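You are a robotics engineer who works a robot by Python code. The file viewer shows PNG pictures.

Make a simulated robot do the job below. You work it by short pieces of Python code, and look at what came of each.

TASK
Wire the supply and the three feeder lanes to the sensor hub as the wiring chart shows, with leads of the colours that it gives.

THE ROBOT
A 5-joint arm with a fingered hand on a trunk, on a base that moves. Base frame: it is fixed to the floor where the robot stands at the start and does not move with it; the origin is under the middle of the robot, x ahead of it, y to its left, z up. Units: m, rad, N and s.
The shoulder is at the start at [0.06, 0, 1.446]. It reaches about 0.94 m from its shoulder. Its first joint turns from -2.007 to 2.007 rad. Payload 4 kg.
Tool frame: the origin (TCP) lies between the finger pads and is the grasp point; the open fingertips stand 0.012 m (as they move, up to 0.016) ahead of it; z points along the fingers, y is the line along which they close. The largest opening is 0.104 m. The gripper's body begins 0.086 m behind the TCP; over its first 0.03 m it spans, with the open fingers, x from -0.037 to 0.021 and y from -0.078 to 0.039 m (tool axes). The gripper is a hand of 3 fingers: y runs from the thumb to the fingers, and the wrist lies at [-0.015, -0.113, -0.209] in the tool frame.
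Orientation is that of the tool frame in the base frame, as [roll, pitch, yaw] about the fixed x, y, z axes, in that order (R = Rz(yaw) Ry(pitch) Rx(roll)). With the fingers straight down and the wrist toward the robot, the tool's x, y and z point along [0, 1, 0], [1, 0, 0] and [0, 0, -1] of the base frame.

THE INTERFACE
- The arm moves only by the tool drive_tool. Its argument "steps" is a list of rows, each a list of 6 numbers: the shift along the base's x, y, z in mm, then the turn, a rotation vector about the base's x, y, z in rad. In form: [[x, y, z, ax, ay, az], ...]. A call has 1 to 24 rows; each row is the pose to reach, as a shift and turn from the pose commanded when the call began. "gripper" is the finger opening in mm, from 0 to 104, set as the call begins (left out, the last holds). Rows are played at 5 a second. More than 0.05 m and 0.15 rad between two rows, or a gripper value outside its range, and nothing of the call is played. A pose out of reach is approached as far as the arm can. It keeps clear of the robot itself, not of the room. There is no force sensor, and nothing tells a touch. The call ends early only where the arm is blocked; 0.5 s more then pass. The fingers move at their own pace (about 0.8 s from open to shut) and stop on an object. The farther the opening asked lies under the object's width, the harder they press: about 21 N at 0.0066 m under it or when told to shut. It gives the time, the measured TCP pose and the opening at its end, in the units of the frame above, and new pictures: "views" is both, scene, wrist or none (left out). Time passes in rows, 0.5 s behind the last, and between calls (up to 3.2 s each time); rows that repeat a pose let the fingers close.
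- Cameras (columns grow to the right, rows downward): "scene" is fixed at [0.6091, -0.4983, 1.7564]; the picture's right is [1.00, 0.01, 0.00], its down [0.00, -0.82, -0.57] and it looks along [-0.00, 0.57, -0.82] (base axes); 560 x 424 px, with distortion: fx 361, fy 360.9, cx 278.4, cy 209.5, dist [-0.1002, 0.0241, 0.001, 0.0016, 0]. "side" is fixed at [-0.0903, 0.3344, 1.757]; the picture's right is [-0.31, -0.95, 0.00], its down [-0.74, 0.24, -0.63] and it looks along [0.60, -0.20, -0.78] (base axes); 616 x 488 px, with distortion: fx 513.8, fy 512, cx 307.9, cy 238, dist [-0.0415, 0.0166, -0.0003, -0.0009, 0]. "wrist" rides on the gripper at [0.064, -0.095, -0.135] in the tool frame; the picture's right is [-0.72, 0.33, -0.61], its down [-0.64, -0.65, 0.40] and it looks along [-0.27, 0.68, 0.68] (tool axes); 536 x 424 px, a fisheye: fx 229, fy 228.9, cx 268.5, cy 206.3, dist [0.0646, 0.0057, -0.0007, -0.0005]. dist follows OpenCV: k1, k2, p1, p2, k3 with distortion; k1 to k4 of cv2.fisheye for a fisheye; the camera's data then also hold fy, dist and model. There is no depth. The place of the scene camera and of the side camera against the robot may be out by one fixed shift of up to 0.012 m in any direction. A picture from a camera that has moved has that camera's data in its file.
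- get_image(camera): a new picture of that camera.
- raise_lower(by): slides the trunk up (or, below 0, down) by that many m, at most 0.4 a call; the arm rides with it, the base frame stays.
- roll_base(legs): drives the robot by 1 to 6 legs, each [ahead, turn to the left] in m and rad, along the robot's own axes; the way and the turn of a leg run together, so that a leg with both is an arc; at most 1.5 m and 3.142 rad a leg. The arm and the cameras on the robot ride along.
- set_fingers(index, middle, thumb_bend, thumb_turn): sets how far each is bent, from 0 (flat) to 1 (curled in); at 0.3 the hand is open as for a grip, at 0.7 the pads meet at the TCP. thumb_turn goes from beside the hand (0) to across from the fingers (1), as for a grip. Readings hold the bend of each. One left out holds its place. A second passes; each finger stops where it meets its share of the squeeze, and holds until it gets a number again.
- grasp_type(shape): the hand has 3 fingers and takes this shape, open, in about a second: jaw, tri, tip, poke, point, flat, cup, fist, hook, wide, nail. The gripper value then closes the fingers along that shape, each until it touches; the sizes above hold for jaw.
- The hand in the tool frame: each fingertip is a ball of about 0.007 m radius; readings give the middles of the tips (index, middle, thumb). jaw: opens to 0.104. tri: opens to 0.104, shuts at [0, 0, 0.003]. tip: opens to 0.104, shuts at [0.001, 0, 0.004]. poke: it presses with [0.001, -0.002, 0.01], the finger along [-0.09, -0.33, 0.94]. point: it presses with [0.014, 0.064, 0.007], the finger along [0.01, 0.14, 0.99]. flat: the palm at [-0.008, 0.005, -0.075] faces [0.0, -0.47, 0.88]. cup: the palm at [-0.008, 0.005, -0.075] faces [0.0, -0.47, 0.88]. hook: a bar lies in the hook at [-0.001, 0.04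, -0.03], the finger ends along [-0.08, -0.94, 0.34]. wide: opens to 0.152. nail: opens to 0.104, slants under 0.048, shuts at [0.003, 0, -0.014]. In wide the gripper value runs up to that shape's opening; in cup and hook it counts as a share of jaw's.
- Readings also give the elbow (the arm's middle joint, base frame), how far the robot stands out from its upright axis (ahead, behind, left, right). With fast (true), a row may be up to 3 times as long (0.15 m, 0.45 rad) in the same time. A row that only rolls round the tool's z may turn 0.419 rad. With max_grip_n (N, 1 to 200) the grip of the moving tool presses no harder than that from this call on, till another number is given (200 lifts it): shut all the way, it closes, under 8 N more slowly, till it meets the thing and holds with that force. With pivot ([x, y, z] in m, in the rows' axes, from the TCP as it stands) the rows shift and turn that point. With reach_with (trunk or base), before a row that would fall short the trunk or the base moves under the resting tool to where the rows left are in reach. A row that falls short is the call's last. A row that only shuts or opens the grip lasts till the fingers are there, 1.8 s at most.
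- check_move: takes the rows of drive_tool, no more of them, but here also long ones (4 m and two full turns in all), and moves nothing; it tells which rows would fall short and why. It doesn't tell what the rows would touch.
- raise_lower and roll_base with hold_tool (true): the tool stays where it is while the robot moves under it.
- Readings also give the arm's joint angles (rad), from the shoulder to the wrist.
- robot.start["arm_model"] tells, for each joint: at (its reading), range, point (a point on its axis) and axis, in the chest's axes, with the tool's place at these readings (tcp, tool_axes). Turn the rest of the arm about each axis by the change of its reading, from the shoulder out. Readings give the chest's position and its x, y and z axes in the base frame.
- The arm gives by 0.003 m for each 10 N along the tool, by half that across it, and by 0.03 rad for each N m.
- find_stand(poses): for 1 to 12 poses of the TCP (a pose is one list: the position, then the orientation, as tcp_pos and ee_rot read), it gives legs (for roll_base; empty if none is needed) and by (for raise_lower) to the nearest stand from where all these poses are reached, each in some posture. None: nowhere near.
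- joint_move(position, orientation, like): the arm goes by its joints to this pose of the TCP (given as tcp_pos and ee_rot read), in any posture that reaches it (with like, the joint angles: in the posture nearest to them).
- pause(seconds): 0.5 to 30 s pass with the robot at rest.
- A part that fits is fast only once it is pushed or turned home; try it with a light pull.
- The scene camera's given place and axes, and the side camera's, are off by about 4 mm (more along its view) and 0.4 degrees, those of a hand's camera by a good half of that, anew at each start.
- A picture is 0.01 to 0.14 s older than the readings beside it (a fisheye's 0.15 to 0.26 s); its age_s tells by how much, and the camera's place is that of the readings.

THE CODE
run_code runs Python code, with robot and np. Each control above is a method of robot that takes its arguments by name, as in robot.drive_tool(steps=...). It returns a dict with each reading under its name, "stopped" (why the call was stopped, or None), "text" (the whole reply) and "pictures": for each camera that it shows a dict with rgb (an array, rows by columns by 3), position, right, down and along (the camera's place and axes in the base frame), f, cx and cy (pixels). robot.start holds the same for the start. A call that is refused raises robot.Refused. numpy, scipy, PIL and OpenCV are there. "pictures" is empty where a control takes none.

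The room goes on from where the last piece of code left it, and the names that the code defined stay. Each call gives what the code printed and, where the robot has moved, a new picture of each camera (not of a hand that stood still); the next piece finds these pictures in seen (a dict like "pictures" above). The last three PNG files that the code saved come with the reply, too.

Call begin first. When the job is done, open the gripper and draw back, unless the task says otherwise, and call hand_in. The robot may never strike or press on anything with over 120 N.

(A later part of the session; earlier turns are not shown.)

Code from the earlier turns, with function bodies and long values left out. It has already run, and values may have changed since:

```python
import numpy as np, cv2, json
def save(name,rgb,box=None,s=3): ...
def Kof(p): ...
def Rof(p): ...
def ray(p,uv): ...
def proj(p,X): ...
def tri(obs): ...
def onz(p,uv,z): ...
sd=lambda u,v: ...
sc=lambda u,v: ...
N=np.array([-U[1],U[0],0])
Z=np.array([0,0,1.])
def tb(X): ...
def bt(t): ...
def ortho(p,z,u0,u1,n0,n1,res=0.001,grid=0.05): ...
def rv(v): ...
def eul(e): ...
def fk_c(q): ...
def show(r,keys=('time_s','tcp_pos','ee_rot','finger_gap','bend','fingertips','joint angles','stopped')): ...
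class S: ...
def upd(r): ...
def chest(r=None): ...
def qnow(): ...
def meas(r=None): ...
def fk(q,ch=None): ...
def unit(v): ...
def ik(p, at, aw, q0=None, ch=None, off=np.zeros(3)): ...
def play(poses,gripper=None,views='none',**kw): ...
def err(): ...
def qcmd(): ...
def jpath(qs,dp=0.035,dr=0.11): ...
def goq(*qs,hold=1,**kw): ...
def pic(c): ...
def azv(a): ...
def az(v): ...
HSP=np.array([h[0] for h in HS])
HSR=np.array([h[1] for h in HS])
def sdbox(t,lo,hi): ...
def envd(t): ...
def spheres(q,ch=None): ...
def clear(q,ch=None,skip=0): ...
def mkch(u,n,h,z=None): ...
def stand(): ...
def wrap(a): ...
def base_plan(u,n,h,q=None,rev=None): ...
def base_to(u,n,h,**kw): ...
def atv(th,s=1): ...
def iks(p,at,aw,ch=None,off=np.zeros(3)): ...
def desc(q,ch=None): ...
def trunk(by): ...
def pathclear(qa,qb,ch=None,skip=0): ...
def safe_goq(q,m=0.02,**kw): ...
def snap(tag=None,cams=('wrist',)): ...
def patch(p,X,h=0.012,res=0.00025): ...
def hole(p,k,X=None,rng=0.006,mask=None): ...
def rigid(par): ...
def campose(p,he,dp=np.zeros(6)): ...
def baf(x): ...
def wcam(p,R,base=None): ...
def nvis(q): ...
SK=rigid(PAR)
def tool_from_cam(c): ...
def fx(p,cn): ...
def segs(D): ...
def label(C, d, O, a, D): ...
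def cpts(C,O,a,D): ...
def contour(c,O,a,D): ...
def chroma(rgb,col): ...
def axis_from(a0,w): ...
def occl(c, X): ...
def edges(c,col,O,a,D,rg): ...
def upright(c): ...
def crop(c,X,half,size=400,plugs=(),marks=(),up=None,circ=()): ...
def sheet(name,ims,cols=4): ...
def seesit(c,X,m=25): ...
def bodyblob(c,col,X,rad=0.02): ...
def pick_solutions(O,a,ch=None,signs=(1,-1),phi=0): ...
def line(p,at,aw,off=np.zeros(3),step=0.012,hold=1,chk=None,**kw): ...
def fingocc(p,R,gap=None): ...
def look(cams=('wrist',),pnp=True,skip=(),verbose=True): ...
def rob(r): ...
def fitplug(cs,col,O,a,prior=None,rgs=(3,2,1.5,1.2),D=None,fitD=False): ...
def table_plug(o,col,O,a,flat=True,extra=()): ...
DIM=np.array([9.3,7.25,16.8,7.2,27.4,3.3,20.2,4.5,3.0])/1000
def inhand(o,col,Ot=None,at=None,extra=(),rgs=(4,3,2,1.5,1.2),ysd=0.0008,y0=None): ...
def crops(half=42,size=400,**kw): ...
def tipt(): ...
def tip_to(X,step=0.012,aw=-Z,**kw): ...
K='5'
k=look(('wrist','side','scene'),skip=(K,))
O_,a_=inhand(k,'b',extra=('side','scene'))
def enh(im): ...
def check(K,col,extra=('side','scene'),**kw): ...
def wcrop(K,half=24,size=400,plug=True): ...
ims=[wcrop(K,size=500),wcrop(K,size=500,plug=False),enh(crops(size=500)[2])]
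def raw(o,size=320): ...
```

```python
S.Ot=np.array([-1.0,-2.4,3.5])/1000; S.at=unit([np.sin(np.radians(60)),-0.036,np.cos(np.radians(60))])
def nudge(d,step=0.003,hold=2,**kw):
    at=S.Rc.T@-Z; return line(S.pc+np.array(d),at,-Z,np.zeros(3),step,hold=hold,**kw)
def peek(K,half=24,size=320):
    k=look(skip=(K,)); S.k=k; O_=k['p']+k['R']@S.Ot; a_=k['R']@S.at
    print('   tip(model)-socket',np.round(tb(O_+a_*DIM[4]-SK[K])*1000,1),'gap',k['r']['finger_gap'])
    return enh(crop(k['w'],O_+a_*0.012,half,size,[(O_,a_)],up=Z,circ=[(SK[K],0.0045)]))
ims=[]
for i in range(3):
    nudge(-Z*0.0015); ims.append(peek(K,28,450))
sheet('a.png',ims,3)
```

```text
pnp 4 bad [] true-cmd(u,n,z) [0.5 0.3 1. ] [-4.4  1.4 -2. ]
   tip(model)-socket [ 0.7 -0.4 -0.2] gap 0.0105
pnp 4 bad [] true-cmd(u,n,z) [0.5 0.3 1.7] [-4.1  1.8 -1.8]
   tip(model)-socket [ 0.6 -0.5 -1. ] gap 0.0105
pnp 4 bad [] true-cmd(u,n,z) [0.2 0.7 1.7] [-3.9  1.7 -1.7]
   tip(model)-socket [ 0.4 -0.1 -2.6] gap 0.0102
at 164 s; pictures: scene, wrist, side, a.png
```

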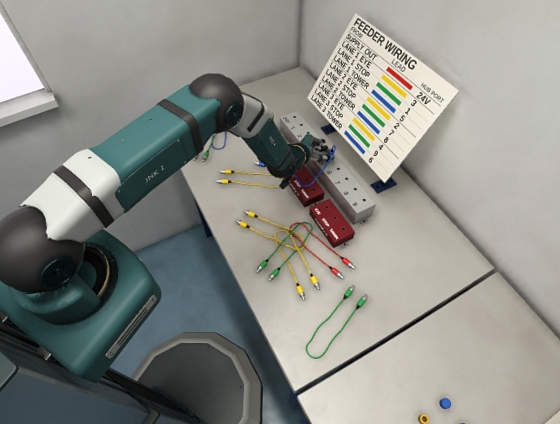

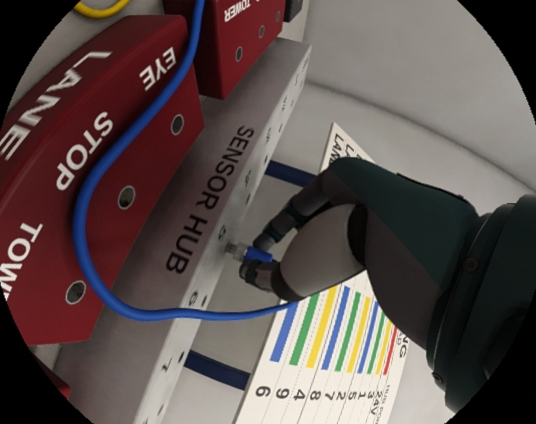

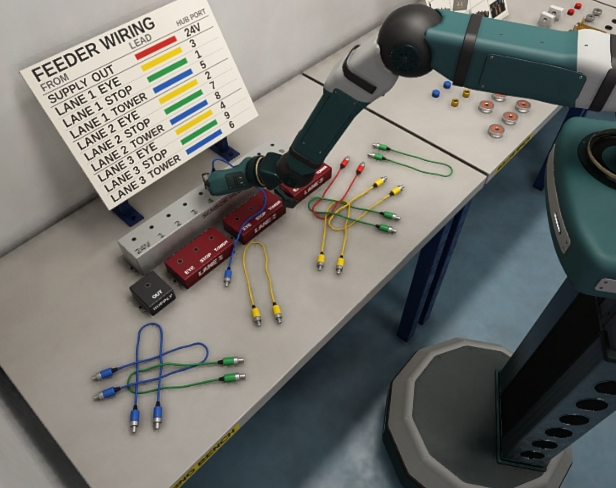

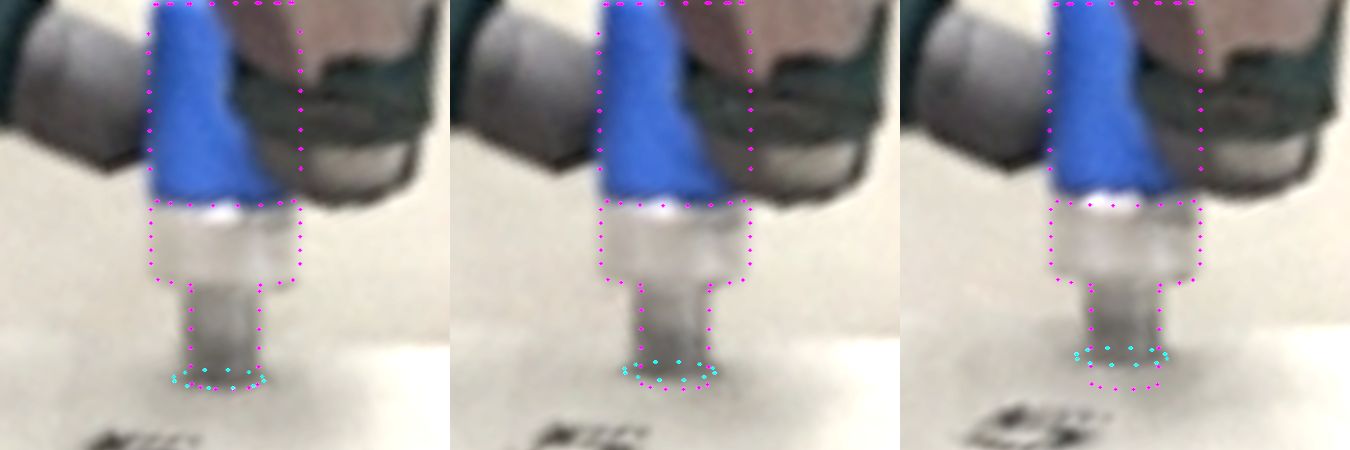

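```python
ims=[]
for i in range(4):
    nudge(-Z*0.0022); ims.append(peek(K,28,400))
sheet('a.png',ims,4)
```

```text
pnp 4 bad [] true-cmd(u,n,z) [-0.   1.7  2.5] [-3.8  1.6 -1.6]
   tip(model)-socket [ 0.1  1.  -4. ] gap 0.0105
pnp 5 bad [] true-cmd(u,n,z) [-0.7  0.6  2.6] [-2.8  2.2  0.8]
   tip(model)-socket [-0.6 -0.1 -6.1] gap 0.0079
pnp 3 bad [] true-cmd(u,n,z) [-0.1  0.2  3.3] [-1.7  1.   1.2]
   tip(model)-socket [ 0.  -0.5 -7.6] gap 0.0079
pnp 4 bad [] true-cmd(u,n,z) [-0.3 -0.7  3.1] [-3.1  2.   0.3]
   tip(model)-socket [ -0.1  -1.4 -10. ] gap 0.0079
at 170 s; pictures: scene, wrist, side, a.png
```

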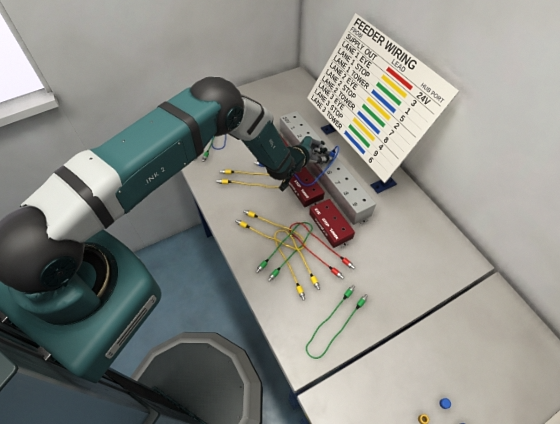

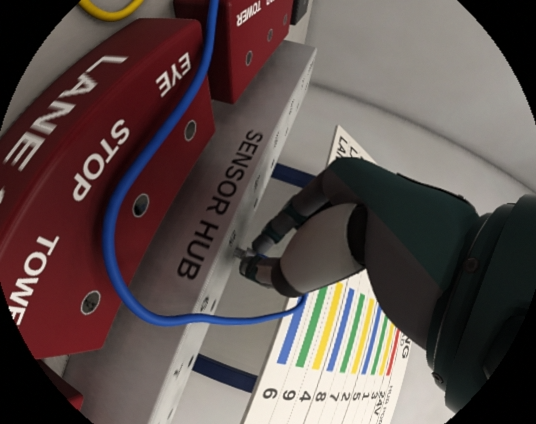

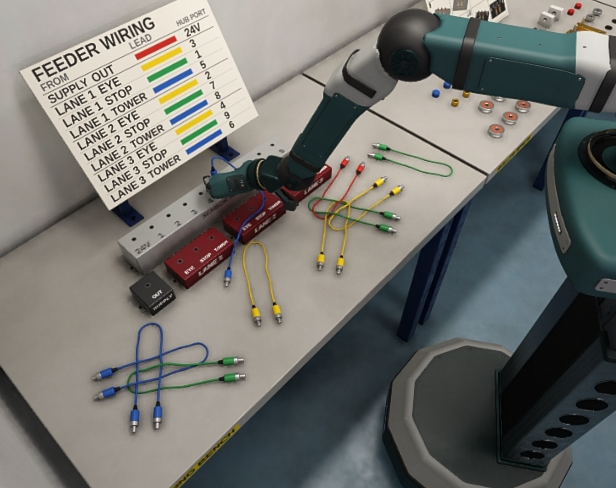

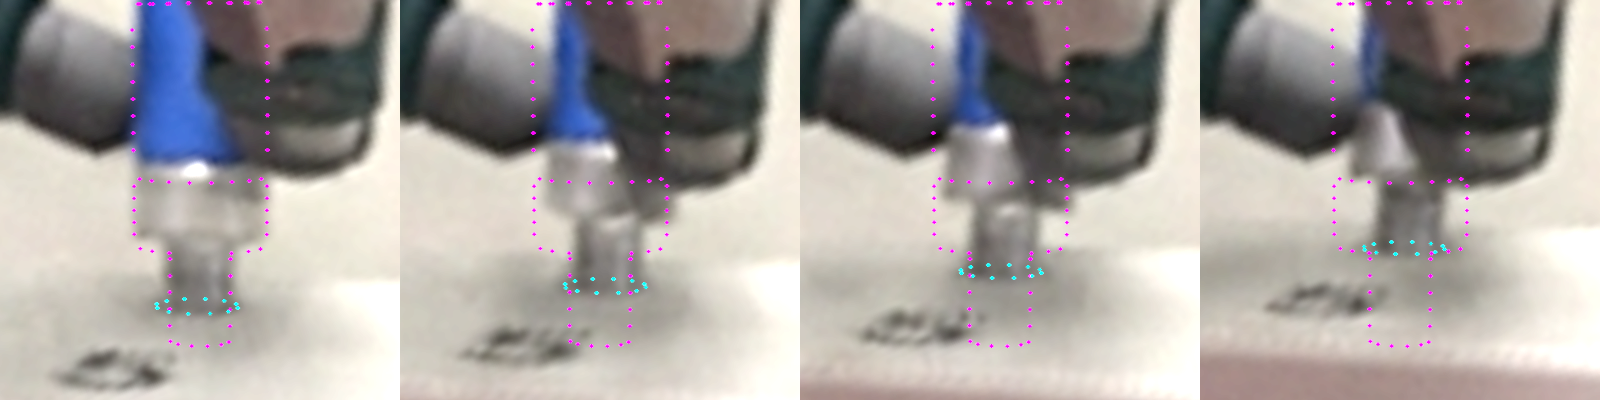

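```python
k=look(('wrist','side','scene'),skip=(K,)); show(S.r)
prev=S.log[-5]
sheet('a.png',[enh(crop(k['w'],SK[K]+Z*0.022,45,500,up=Z,circ=[(SK[K],0.0045)])),enh(crop(k['side'],SK[K]+Z*0.03,22,500,up=Z,marks=[SK[K]+Z*h for h in (0,0.025,0.045)])),enh(crop(k['scene'],SK[K]+Z*0.03,18,500,up=Z,marks=[SK[K]+Z*h for h in (0,0.025,0.045)]))],3)
print([tb(k['p']+k['R']@np.array(t)-SK[K])*1000 for t in S.r['fingertips']])
```

```text
pnp 4 bad [] true-cmd(u,n,z) [-0.2 -0.7  3. ] [-3.1  2.   0.2]
{'time_s': 170.3, 'tcp_pos': [0.761, 0.2638, 0.9439], 'ee_rot': [3.075, 1.045, -3.023], 'finger_gap': 0.0079, 'bend': [0.68, 0.99, 0.67, 1.0], 'fingertips': [[0.0012, 0.0091, 0.0048], [-0.0085, -0.0029, -0.0567], [0.0026, -0.0117, 0.0026]], 'joint angles': [0.147, 1.433, 0.0, 1.286, 0.0, -0.757, -1.208], 'stopped': None}
[array([-11.0992,   2.2883,  15.2047]), array([-13.793 , -47.8182,  53.9657]), array([ 7.7832, -6.7785, 14.3759])]
at 170 s; pictures: scene, wrist, side, a.png
```

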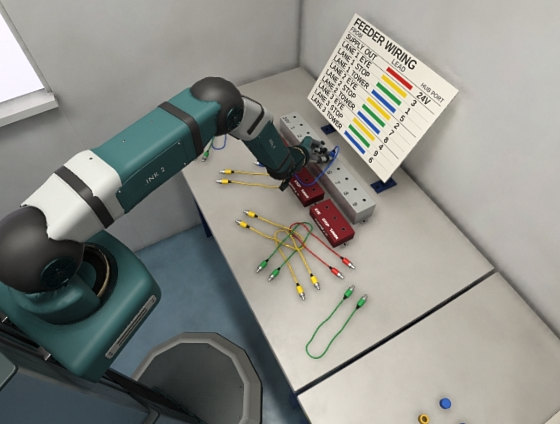

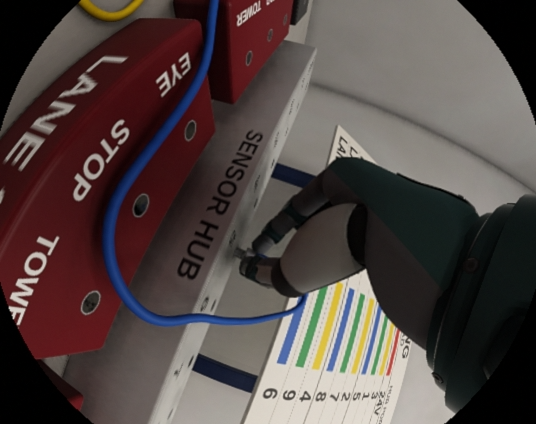

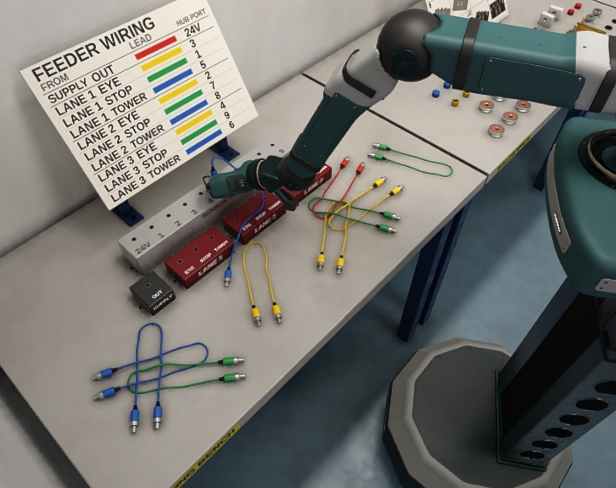

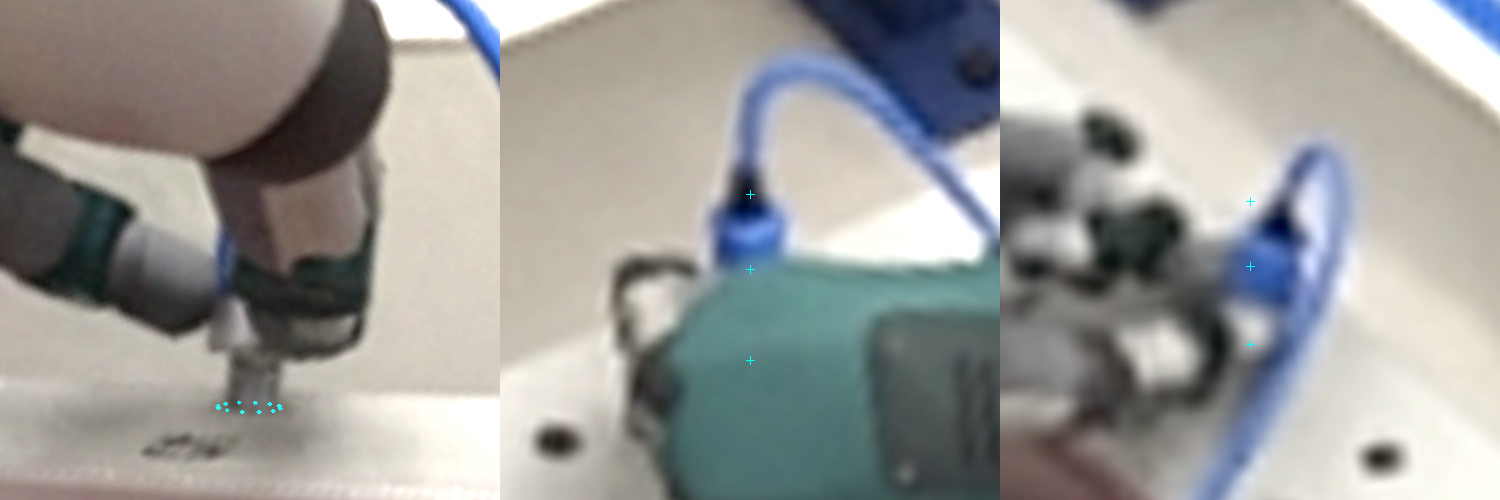

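```python
def socket_plug(k,K,col,depth=0.003,a0=-Z,cams=('side','scene'),sd=0.0005,hand=True,rgs=(3,3,2,1.5,1.2)):
    p,R=k['p'],k['R']; ft=np.array(k['r']['fingertips']); mid=(ft[0]+ft[2])/2
    occ=[(cc+R@np.array([0,mid[1],0]),r) for cc,r in fingocc(p,R,ft[0][1]-ft[2][1]-0.0145)]
    c=dict(k['w']); c['occ']=occ; c['zmin']=SK[K][2]+0.0012; cs=[c]
    for cn in cams:
        if cn in k: d=dict(k[cn]); d['occ']=occ+[(p+R@h,r) for h,r in zip(HSP[4:],HSR[4:])]; d['zmin']=c['zmin']; cs.append(d)
    def pr(O_,a_):
        X=O_+a_*(SK[K][2]-O_[2])/a_[2]; return (X-SK[K])[:2]/sd*2
    a0=unit(a0); O_,a_=fitplug(cs,col,SK[K]-a0*(DIM[4]-depth),a0,pr,rgs=rgs); S.views=cs; S.plug=(O_,a_)
    dep=DIM[4]-(SK[K][2]-O_[2])/a_[2]; S.dep=dep
    print('in socket',K,'depth %.1f'%(dep*1000),'tail lean(u,n) deg',np.round(np.degrees(-tb(a_)[:2]),1),'O in tool',np.round(R.T@(O_-p)*1000,1),S.fit); return O_,a_
O_,a_=socket_plug(k,K,'b',0.003,-Z-0.17*azv(60)); ims=[enh(i) for i in crops(half=36,size=330)]
nudge(Z*0.0015); lean=-a_.copy(); lean[2]=0
nudge(-lean*0.016,step=0.001)
k=look(('wrist','side','scene'),skip=(K,)); O_,a_=socket_plug(k,K,'b',0.003,-Z-0.08*azv(60)); ims+=[enh(i) for i in crops(half=36,size=330)]; show(S.r)
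sheet('a.png',ims,3)
```

```text
in socket 5 depth 3.6 tail lean(u,n) deg [4.  8.1] O in tool [-8.9 -2.5  4.8] {'rms': 0.22, 'n': [23, 23, 35], 'sd': array([0.19, 0.15, 0.12])}
pnp 2 bad [] true-cmd(u,n,z) [-0.8  0.1  1.7] [-2.5  2.4 -0.5]
in socket 5 depth 2.7 tail lean(u,n) deg [ 2.7 14.1] O in tool [-11.2  -2.2   8.4] {'rms': 0.19, 'n': [11, 28, 38], 'sd': array([0.2 , 0.14, 0.17])}
{'time_s': 173.0, 'tcp_pos': [0.7582, 0.264, 0.9431], 'ee_rot': [3.072, 1.044, -3.024], 'finger_gap': 0.0015, 'bend': [0.7, 0.98, 0.68, 1.0], 'fingertips': [[0.0003, 0.0061, 0.0037], [-0.0087, -0.0033, -0.0541], [0.0023, -0.0092, 0.0038]], 'joint angles': [0.143, 1.431, 0.0, 1.29, 0.0, -0.759, -1.206], 'stopped': None}
at 173 s; pictures: scene, wrist, side, a.png
```

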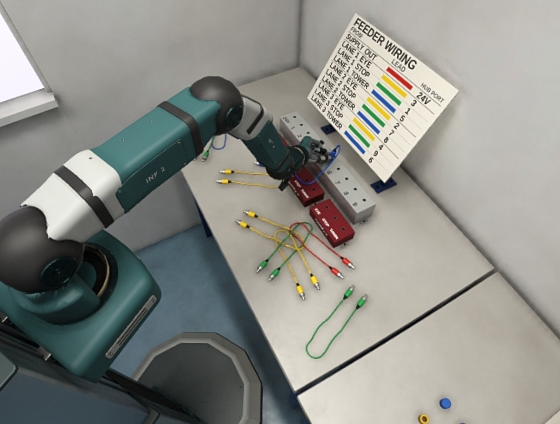

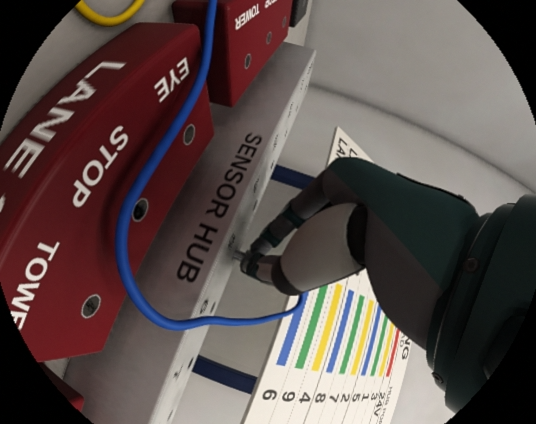

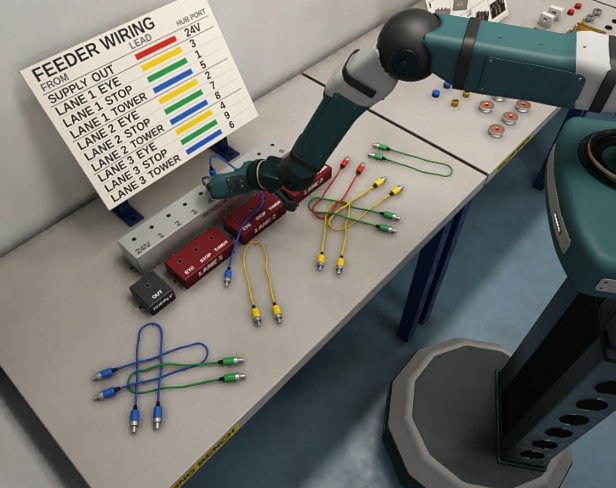

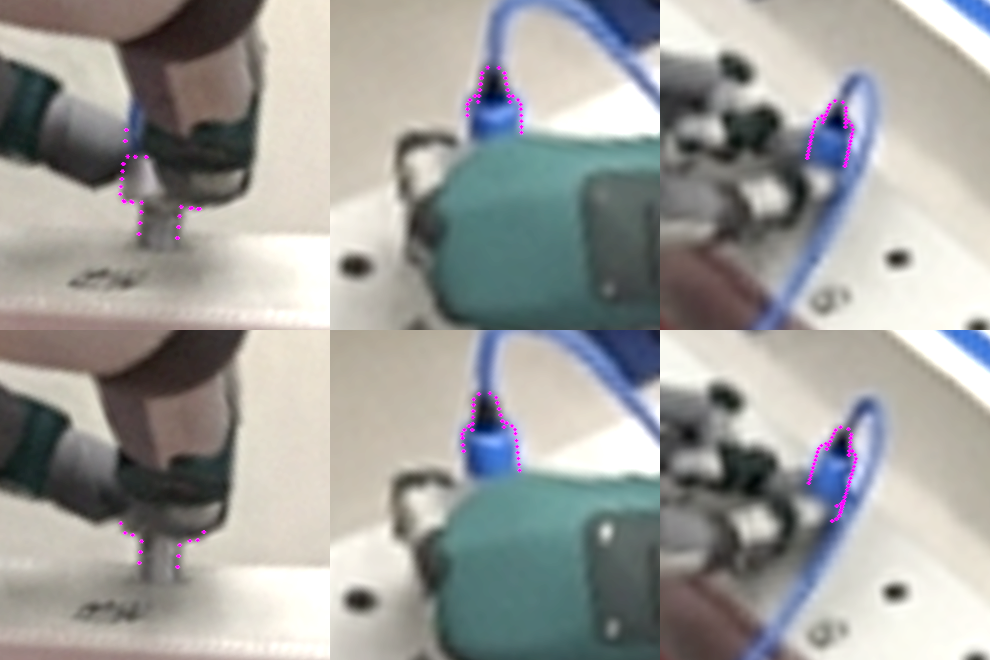

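```python
r=play([(S.pc,S.Rc)]*5,gripper=26)
k=look(('wrist','side','scene'),skip=(K,)); O_,a_=socket_plug(k,K,'b',0.003,-Z-0.15*azv(75)); ims=[enh(i) for i in crops(half=36,size=400)]; show(S.r)
sheet('a.png',ims,3)
```

```text
pnp 3 bad [] true-cmd(u,n,z) [-0.9  0.8  1.1] [-3.1  2.6 -0.8]
in socket 5 depth 1.6 tail lean(u,n) deg [ 5.3 12.2] O in tool [-12.5  -3.8   6.8] {'rms': 0.24, 'n': [25, 30, 54], 'sd': array([0.17, 0.13, 0.13])}
{'time_s': 175.5, 'tcp_pos': [0.7586, 0.2636, 0.9438], 'ee_rot': [3.077, 1.044, -3.02], 'finger_gap': 0.025, 'bend': [0.59, 0.93, 0.6, 1.0], 'fingertips': [[0.0001, 0.0192, 0.0038], [-0.0092, -0.004, -0.0479], [0.0002, -0.0204, 0.0034]], 'joint angles': [0.145, 1.433, 0.0, 1.286, 0.0, -0.757, -1.206], 'stopped': None}
at 176 s; pictures: scene, wrist, side, a.png
```

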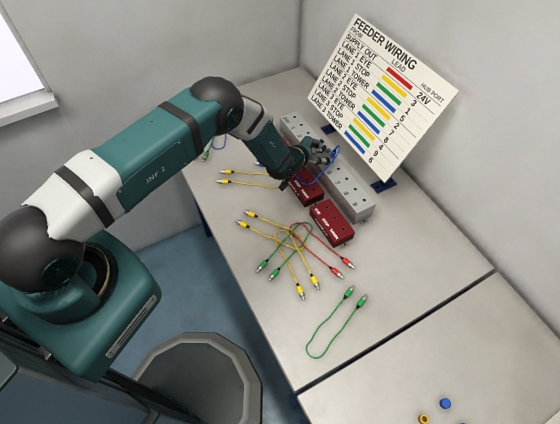

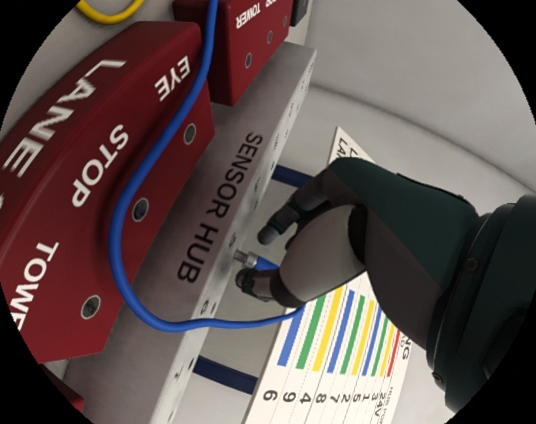

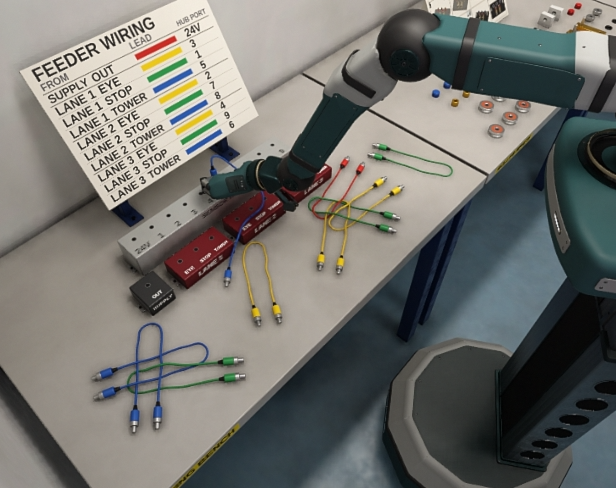

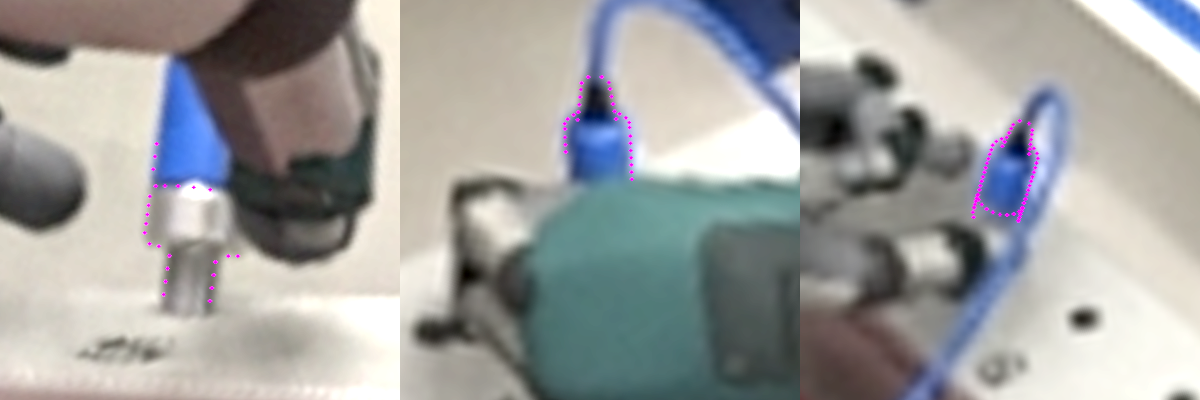

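```python
e=k['p']-S.pc
at=atv(48); Ot=np.array([0.0007,-0.001,0.0035])+0.002*np.array([at[2],0,-at[0]])+at*0.001
line(O_-e,at,a_,Ot,0.004,hold=2)
k=look(('wrist','side','scene'),skip=(K,)); O_,a_=socket_plug(k,K,'b',0.002,a_); ims=[enh(i) for i in crops(half=36,size=330)]
r=play([(S.pc,S.Rc)]*6,gripper=0,max_grip_n=8); show(r)
k=look(('wrist','side','scene'),skip=(K,)); O_,a_=socket_plug(k,K,'b',0.002,a_); ims+=[enh(i) for i in crops(half=36,size=330)]
sheet('a.png',ims,3)
```

```text
pnp 12 bad [] true-cmd(u,n,z) [ 0.4 -0.  -0.1] [-0.7  0.3 -0.7]
in socket 5 depth 0.9 tail lean(u,n) deg [ 5.5 10.4] O in tool [ 2.  -0.   0.9] {'rms': 0.21, 'n': [51, 36, 23], 'sd': array([0.22, 0.15, 0.18])}
{'time_s': 183.3, 'tcp_pos': [0.772, 0.2624, 0.9553], 'ee_rot': [-3.107, 0.602, 3.13], 'finger_gap': 0.008, 'bend': [0.67, 1.0, 0.65, 1.0], 'fingertips': [[0.0011, 0.0085, 0.0041], [-0.009, -0.0032, -0.0571], [0.0013, -0.0137, 0.0032]], 'joint angles': [0.175, 1.344, 0.0, 1.141, 0.0, -0.175, -0.878], 'stopped': None}
pnp 13 bad [] true-cmd(u,n,z) [ 0.2  0.1 -0.1] [-0.3  0.3 -0.9]
in socket 5 depth 0.7 tail lean(u,n) deg [9.  3.9] O in tool [ 3.3 -3.2 -0.4] {'rms': 0.17, 'n': [41, 37, 11], 'sd': array([0.23, 0.17, 0.17])}
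at 184 s; pictures: scene, wrist, side, a.png
```

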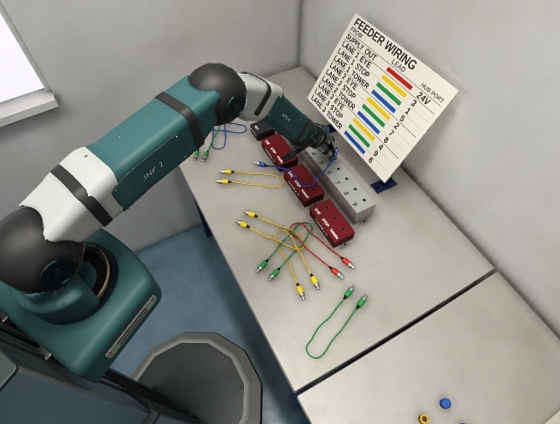

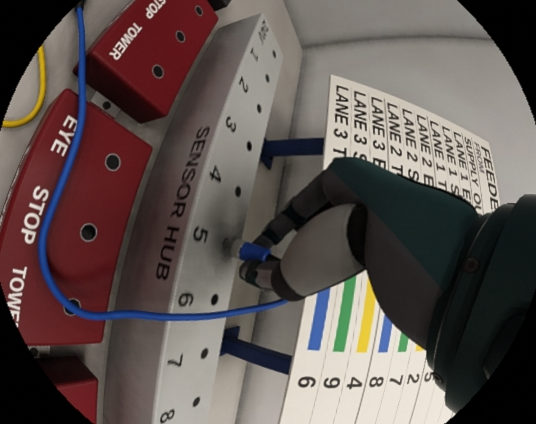

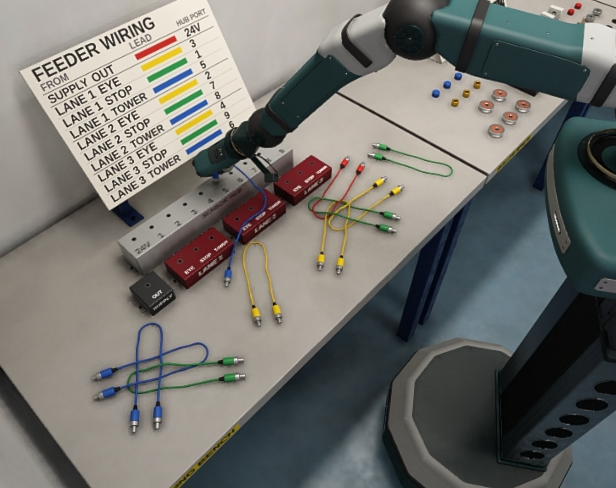

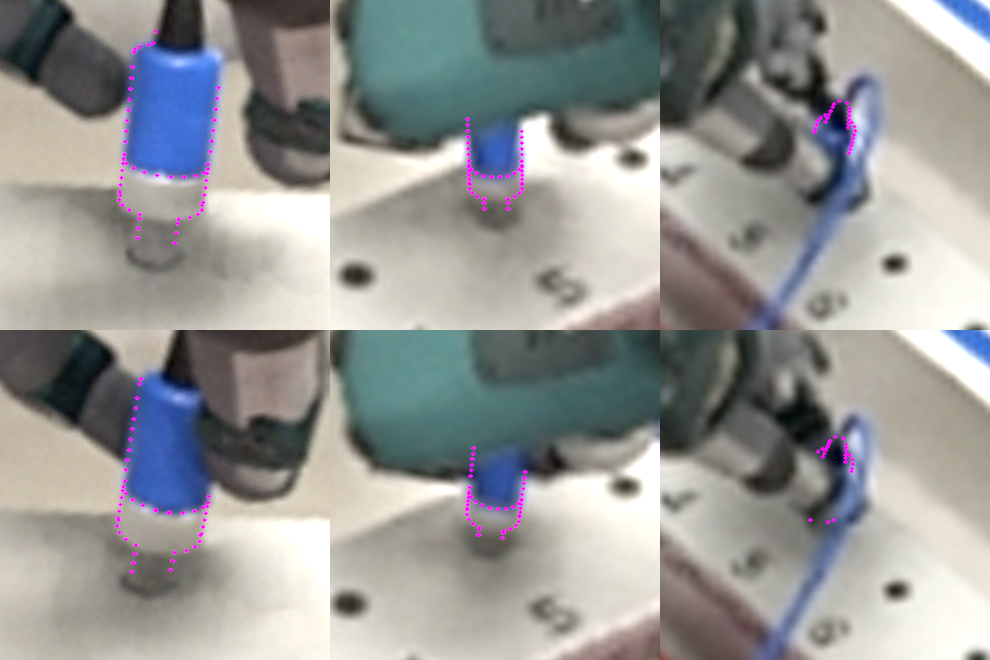

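```python
def adopt(k):
    O_,a_=S.plug; S.Ot=k['R'].T@(O_-k['p']); S.at=k['R'].T@a_; S.e=k['p']-S.pc
adopt(k); e0=S.e.copy()
tip_to(SK[K]-Z*0.001-S.e,0.004,hold=2)
k=look(('wrist','side','scene'),skip=(K,)); O_,a_=socket_plug(k,K,'b',0.001,-Z); ims=[enh(i) for i in crops(half=36,size=300)[:2]]; print(S.r['finger_gap'])
for i in range(2):
    nudge(-Z*0.002); k=look(('wrist','side','scene'),skip=(K,)); O_,a_=socket_plug(k,K,'b',S.dep+0.001,a_); ims+=[enh(i) for i in crops(half=36,size=300)[:2]]; print(S.r['finger_gap'])
sheet('a.png',ims[0::2]+ims[1::2],3)
```

```text
pnp 12 bad [] true-cmd(u,n,z) [-0.6  0.6  0.5] [-2.5  0.1  0.9]
in socket 5 depth 0.2 tail lean(u,n) deg [-1.6  1.4] O in tool [ 3.1 -3.2 -0.5] {'rms': 0.21, 'n': [34, 8, 19], 'sd': array([0.34, 0.31, 0.27])}
0.0075
pnp 12 bad [] true-cmd(u,n,z) [-0.8  0.6  1.1] [-1.8 -0.   0.8]
in socket 5 depth 1.6 tail lean(u,n) deg [-2.3  1.9] O in tool [ 2.8 -3.  -0.4] {'rms': 0.23, 'n': [36, 6, 16], 'sd': array([0.37, 0.33, 0.29])}
0.0081
pnp 12 bad [] true-cmd(u,n,z) [-0.6  0.3  1.7] [-0.6 -1.4  0.7]
in socket 5 depth 2.7 tail lean(u,n) deg [-2.3  0.8] O in tool [ 2.8 -3.  -0.7] {'rms': 0.22, 'n': [33, 4, 14], 'sd': array([0.33, 0.31, 0.27])}
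0.0081
at 189 s; pictures: scene, wrist, side, a.png
```

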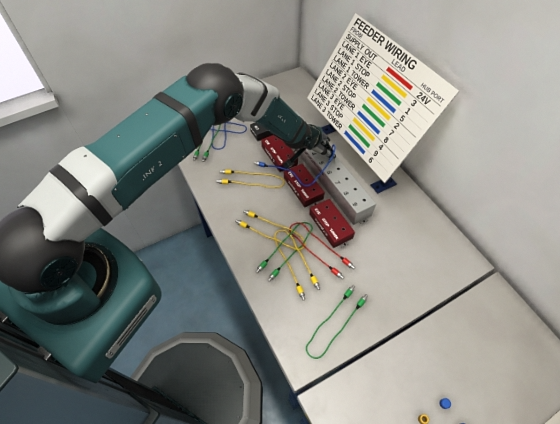

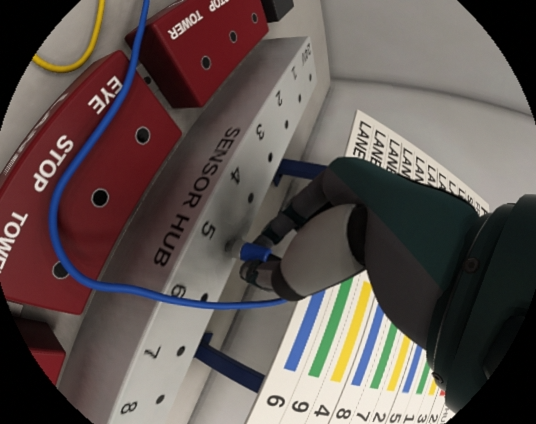

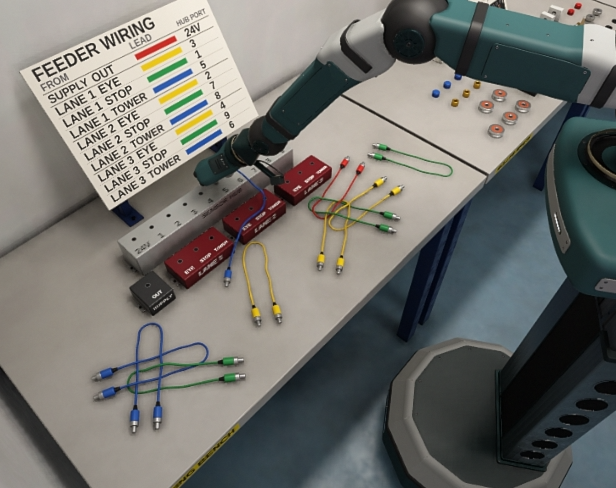

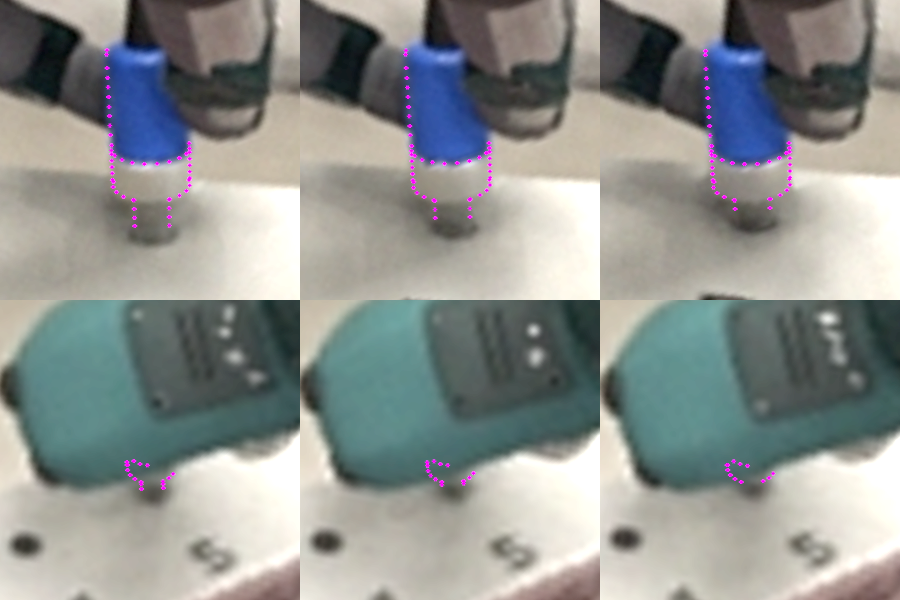

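```python
ims=[]
for i in range(4):
    nudge(-Z*0.002); k=look(('wrist',),skip=(K,)); O_,a_=socket_plug(k,K,'b',S.dep+0.001,a_); ims+=[enh(i) for i in crops(half=36,size=350)[:1]]; print(S.r['finger_gap'])
    if abs(S.r['finger_gap']-0.008)>0.003: break
sheet('a.png',ims,4)
```

```text
pnp 12 bad [] true-cmd(u,n,z) [-0.8  0.4  2.1] [-1.2 -0.7  0.9]
in socket 5 depth 4.1 tail lean(u,n) deg [-3.2  0.8] O in tool [ 2.9 -2.9 -1.1] {'rms': 0.18, 'n': [33], 'sd': array([0.73, 0.62, 0.51])}
0.0078
pnp 12 bad [] true-cmd(u,n,z) [-0.4  0.5  3. ] [-0.2 -1.7  0.6]
in socket 5 depth 4.3 tail lean(u,n) deg [-4.  -1.3] O in tool [ 3.2 -2.8 -2.5] {'rms': 0.22, 'n': [38], 'sd': array([0.33, 0.28, 0.21])}
0.0075
pnp 11 bad [] true-cmd(u,n,z) [-0.5  1.4  3.7] [ 0.1 -2.   0.6]
in socket 5 depth 4.2 tail lean(u,n) deg [-5.1 -2.3] O in tool [ 3.2 -3.  -4.5] {'rms': 0.18, 'n': [36], 'sd': array([0.33, 0.28, 0.21])}
0.0076
pnp 12 bad [] true-cmd(u,n,z) [-0.7  1.9  3.8] [ 1.1 -2.5  0.5]
in socket 5 depth 4.0 tail lean(u,n) deg [-6.3 -3.5] O in tool [ 2.5 -3.5 -6.6] {'rms': 0.19, 'n': [36], 'sd': array([0.34, 0.3 , 0.21])}
0.0075
at 194 s; pictures: scene, wrist, side, a.png
```

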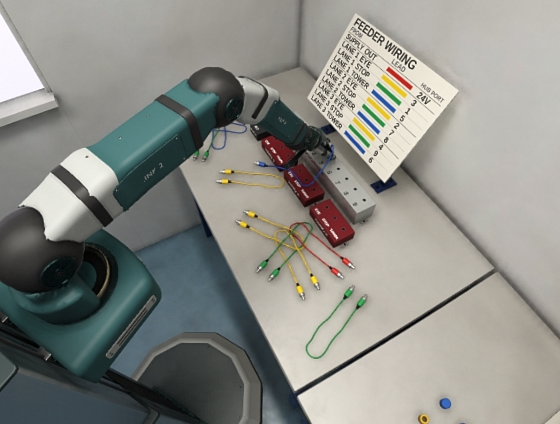

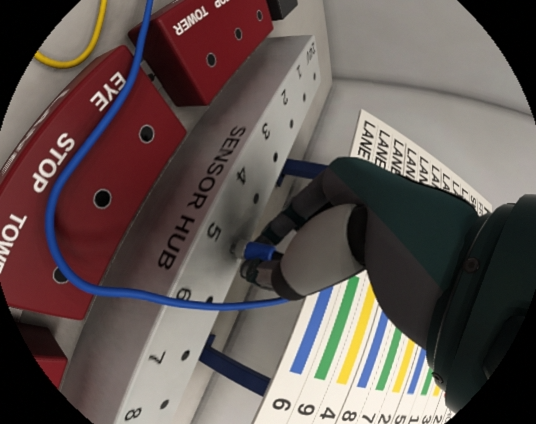

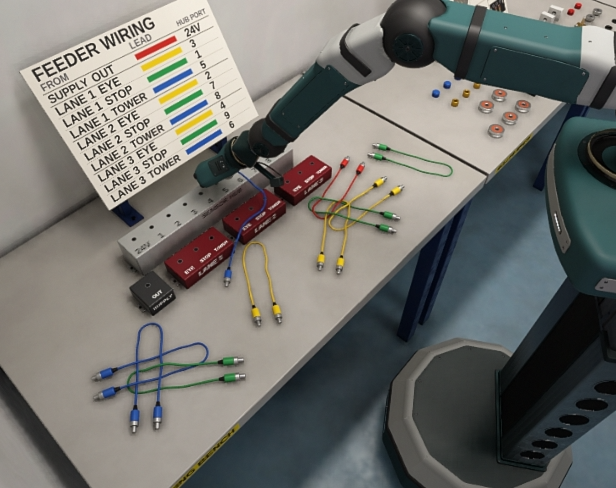

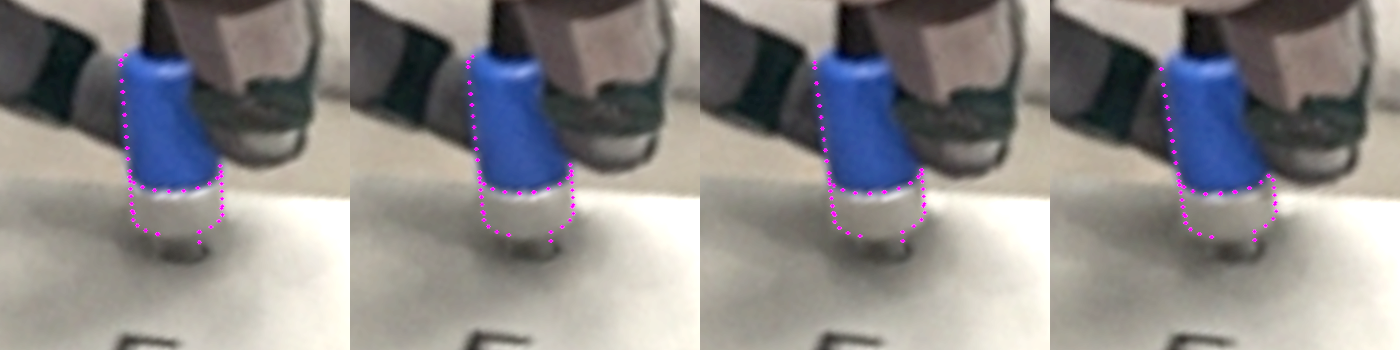

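```python
nudge(Z*0.0035)
r=play([(S.pc,S.Rc)]*4,gripper=26)
k=look(('wrist','side','scene'),skip=(K,)); O_,a_=socket_plug(k,K,'b',0.004,a_); ims=[enh(i) for i in crops(half=36,size=300)[:1]]
e=k['p']-S.pc
at=atv(42); Ot=np.array([0.0007,-0.002,0.0035])+0.0012*np.array([at[2],0,-at[0]])+at*0.002
line(SK[K]+Z*(DIM[4]-S.dep)-e,at,-Z,Ot,0.004,hold=2)
k=look(('wrist','side','scene'),skip=(K,)); O_,a_=socket_plug(k,K,'b',S.dep,a_); ims+=[enh(i) for i in crops(half=36,size=300)[:1]]
r=play([(S.pc,S.Rc)]*6,gripper=0,max_grip_n=200); show(r)
k=look(('wrist','side','scene'),skip=(K,)); O_,a_=socket_plug(k,K,'b',S.dep,a_); ims+=[enh(i) for i in crops(half=36,size=300)[:2]]
sheet('a.png',ims,4)
```

```text
pnp 11 bad [] true-cmd(u,n,z) [0.  0.8 0.2] [-2.7 -0.3 -0.3]
in socket 5 depth 4.4 tail lean(u,n) deg [-3.6 -2.5] O in tool [ 1.6 -3.1 -5.5] {'rms': 0.2, 'n': [44, 3, 16], 'sd': array([0.23, 0.2 , 0.16])}
pnp 13 bad ['6'] true-cmd(u,n,z) [-0.3  1.1  0.5] [-1.2 -1.7  0.4]
in socket 5 depth 4.2 tail lean(u,n) deg [-3.5 -3.7] O in tool [ 4.8 -1.6  2.8] {'rms': 0.23, 'n': [50, 18, 25], 'sd': array([0.21, 0.16, 0.13])}
{'time_s': 202.0, 'tcp_pos': [0.766, 0.2641, 0.9554], 'ee_rot': [-3.14, 0.733, -3.093], 'finger_gap': 0.0079, 'bend': [0.68, 1.0, 0.66, 1.0], 'fingertips': [[0.0011, 0.0087, 0.0038], [-0.0078, -0.0034, -0.0585], [0.0007, -0.0121, 0.0021]], 'joint angles': [0.159, 1.34, 0.0, 1.229, 0.0, -0.363, -0.984], 'stopped': None}
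pnp 12 bad [] true-cmd(u,n,z) [-0.2  1.8  0.2] [-0.4 -2.1  0.4]
in socket 5 depth 3.9 tail lean(u,n) deg [-4.6 -6.6] O in tool [ 5.9 -2.   1.2] {'rms': 0.24, 'n': [39, 19, 16], 'sd': array([0.25, 0.22, 0.17])}
at 203 s; pictures: scene, wrist, side, a.png
```

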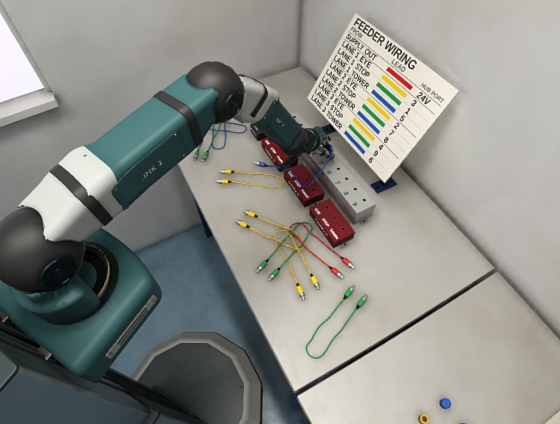

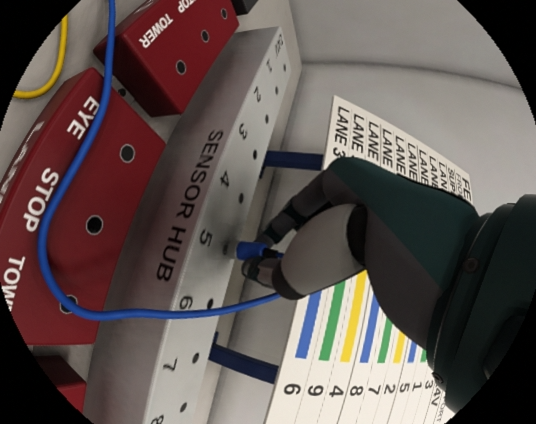

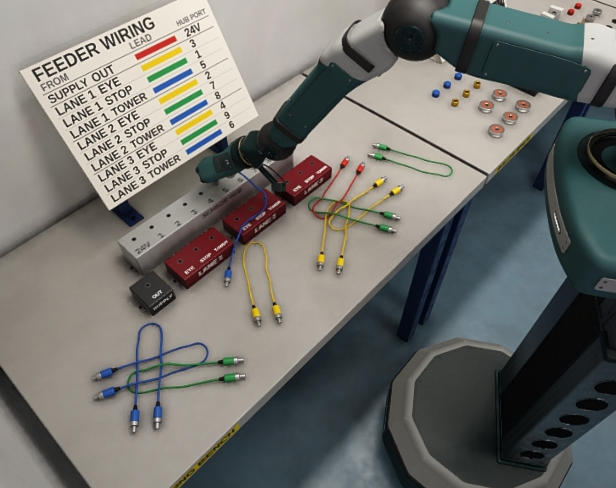

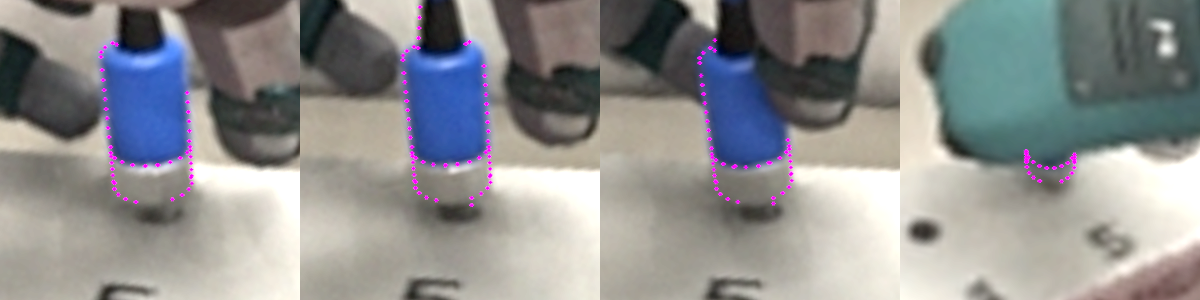

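```python
def upright_shift(a_,gain=1.0):
    h=DIM[4]-S.dep+0.002; d=a_*h/-a_[2]; d[2]=0; return d*gain
nudge(upright_shift(a_,1.1),step=0.0015)
ims=[]
for i in range(4):
    k=look(('wrist','side','scene'),skip=(K,)); O_,a_=socket_plug(k,K,'b',S.dep,a_); ims+=[enh(i) for i in crops(half=36,size=350)[:1]]; print(S.r['finger_gap'])
    if abs(S.r['finger_gap']-0.008)>0.003 or i==3: break
    nudge(-Z*0.0025+upright_shift(a_,0.6))
sheet('a.png',ims,4)
```

```text
pnp 12 bad [] true-cmd(u,n,z) [-1.   0.2  0.2] [-1.8 -2.9  0.9]
in socket 5 depth 3.7 tail lean(u,n) deg [-2.9 -3.7] O in tool [ 6.3 -1.6  0.4] {'rms': 0.18, 'n': [41, 21, 15], 'sd': array([0.24, 0.2 , 0.15])}
0.0078
pnp 11 bad [] true-cmd(u,n,z) [-1.1  0.   2.2] [-0.7 -4.4  2.5]
in socket 5 depth 3.8 tail lean(u,n) deg [-1.7 -1.9] O in tool [ 6.  -1.5  0. ] {'rms': 0.19, 'n': [36, 18, 16], 'sd': array([0.3 , 0.25, 0.21])}
0.0078
pnp 11 bad [] true-cmd(u,n,z) [-0.9  0.5  3.5] [ 0.7 -6.1  2.5]
in socket 5 depth 4.3 tail lean(u,n) deg [-1.1 -1. ] O in tool [ 6.  -1.4 -1. ] {'rms': 0.19, 'n': [38, 15, 14], 'sd': array([0.3 , 0.26, 0.22])}
0.0079
pnp 4 bad [] true-cmd(u,n,z) [-0.9  1.8  4.5] [-0.1 -4.   2.7]
in socket 5 depth 5.2 tail lean(u,n) deg [-1.3  2.4] O in tool [ 5.9 -1.2 -1.6] {'rms': 0.17, 'n': [35, 14, 12], 'sd': array([0.28, 0.24, 0.2 ])}
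0.0079
at 208 s; pictures: scene, wrist, side, a.png
```

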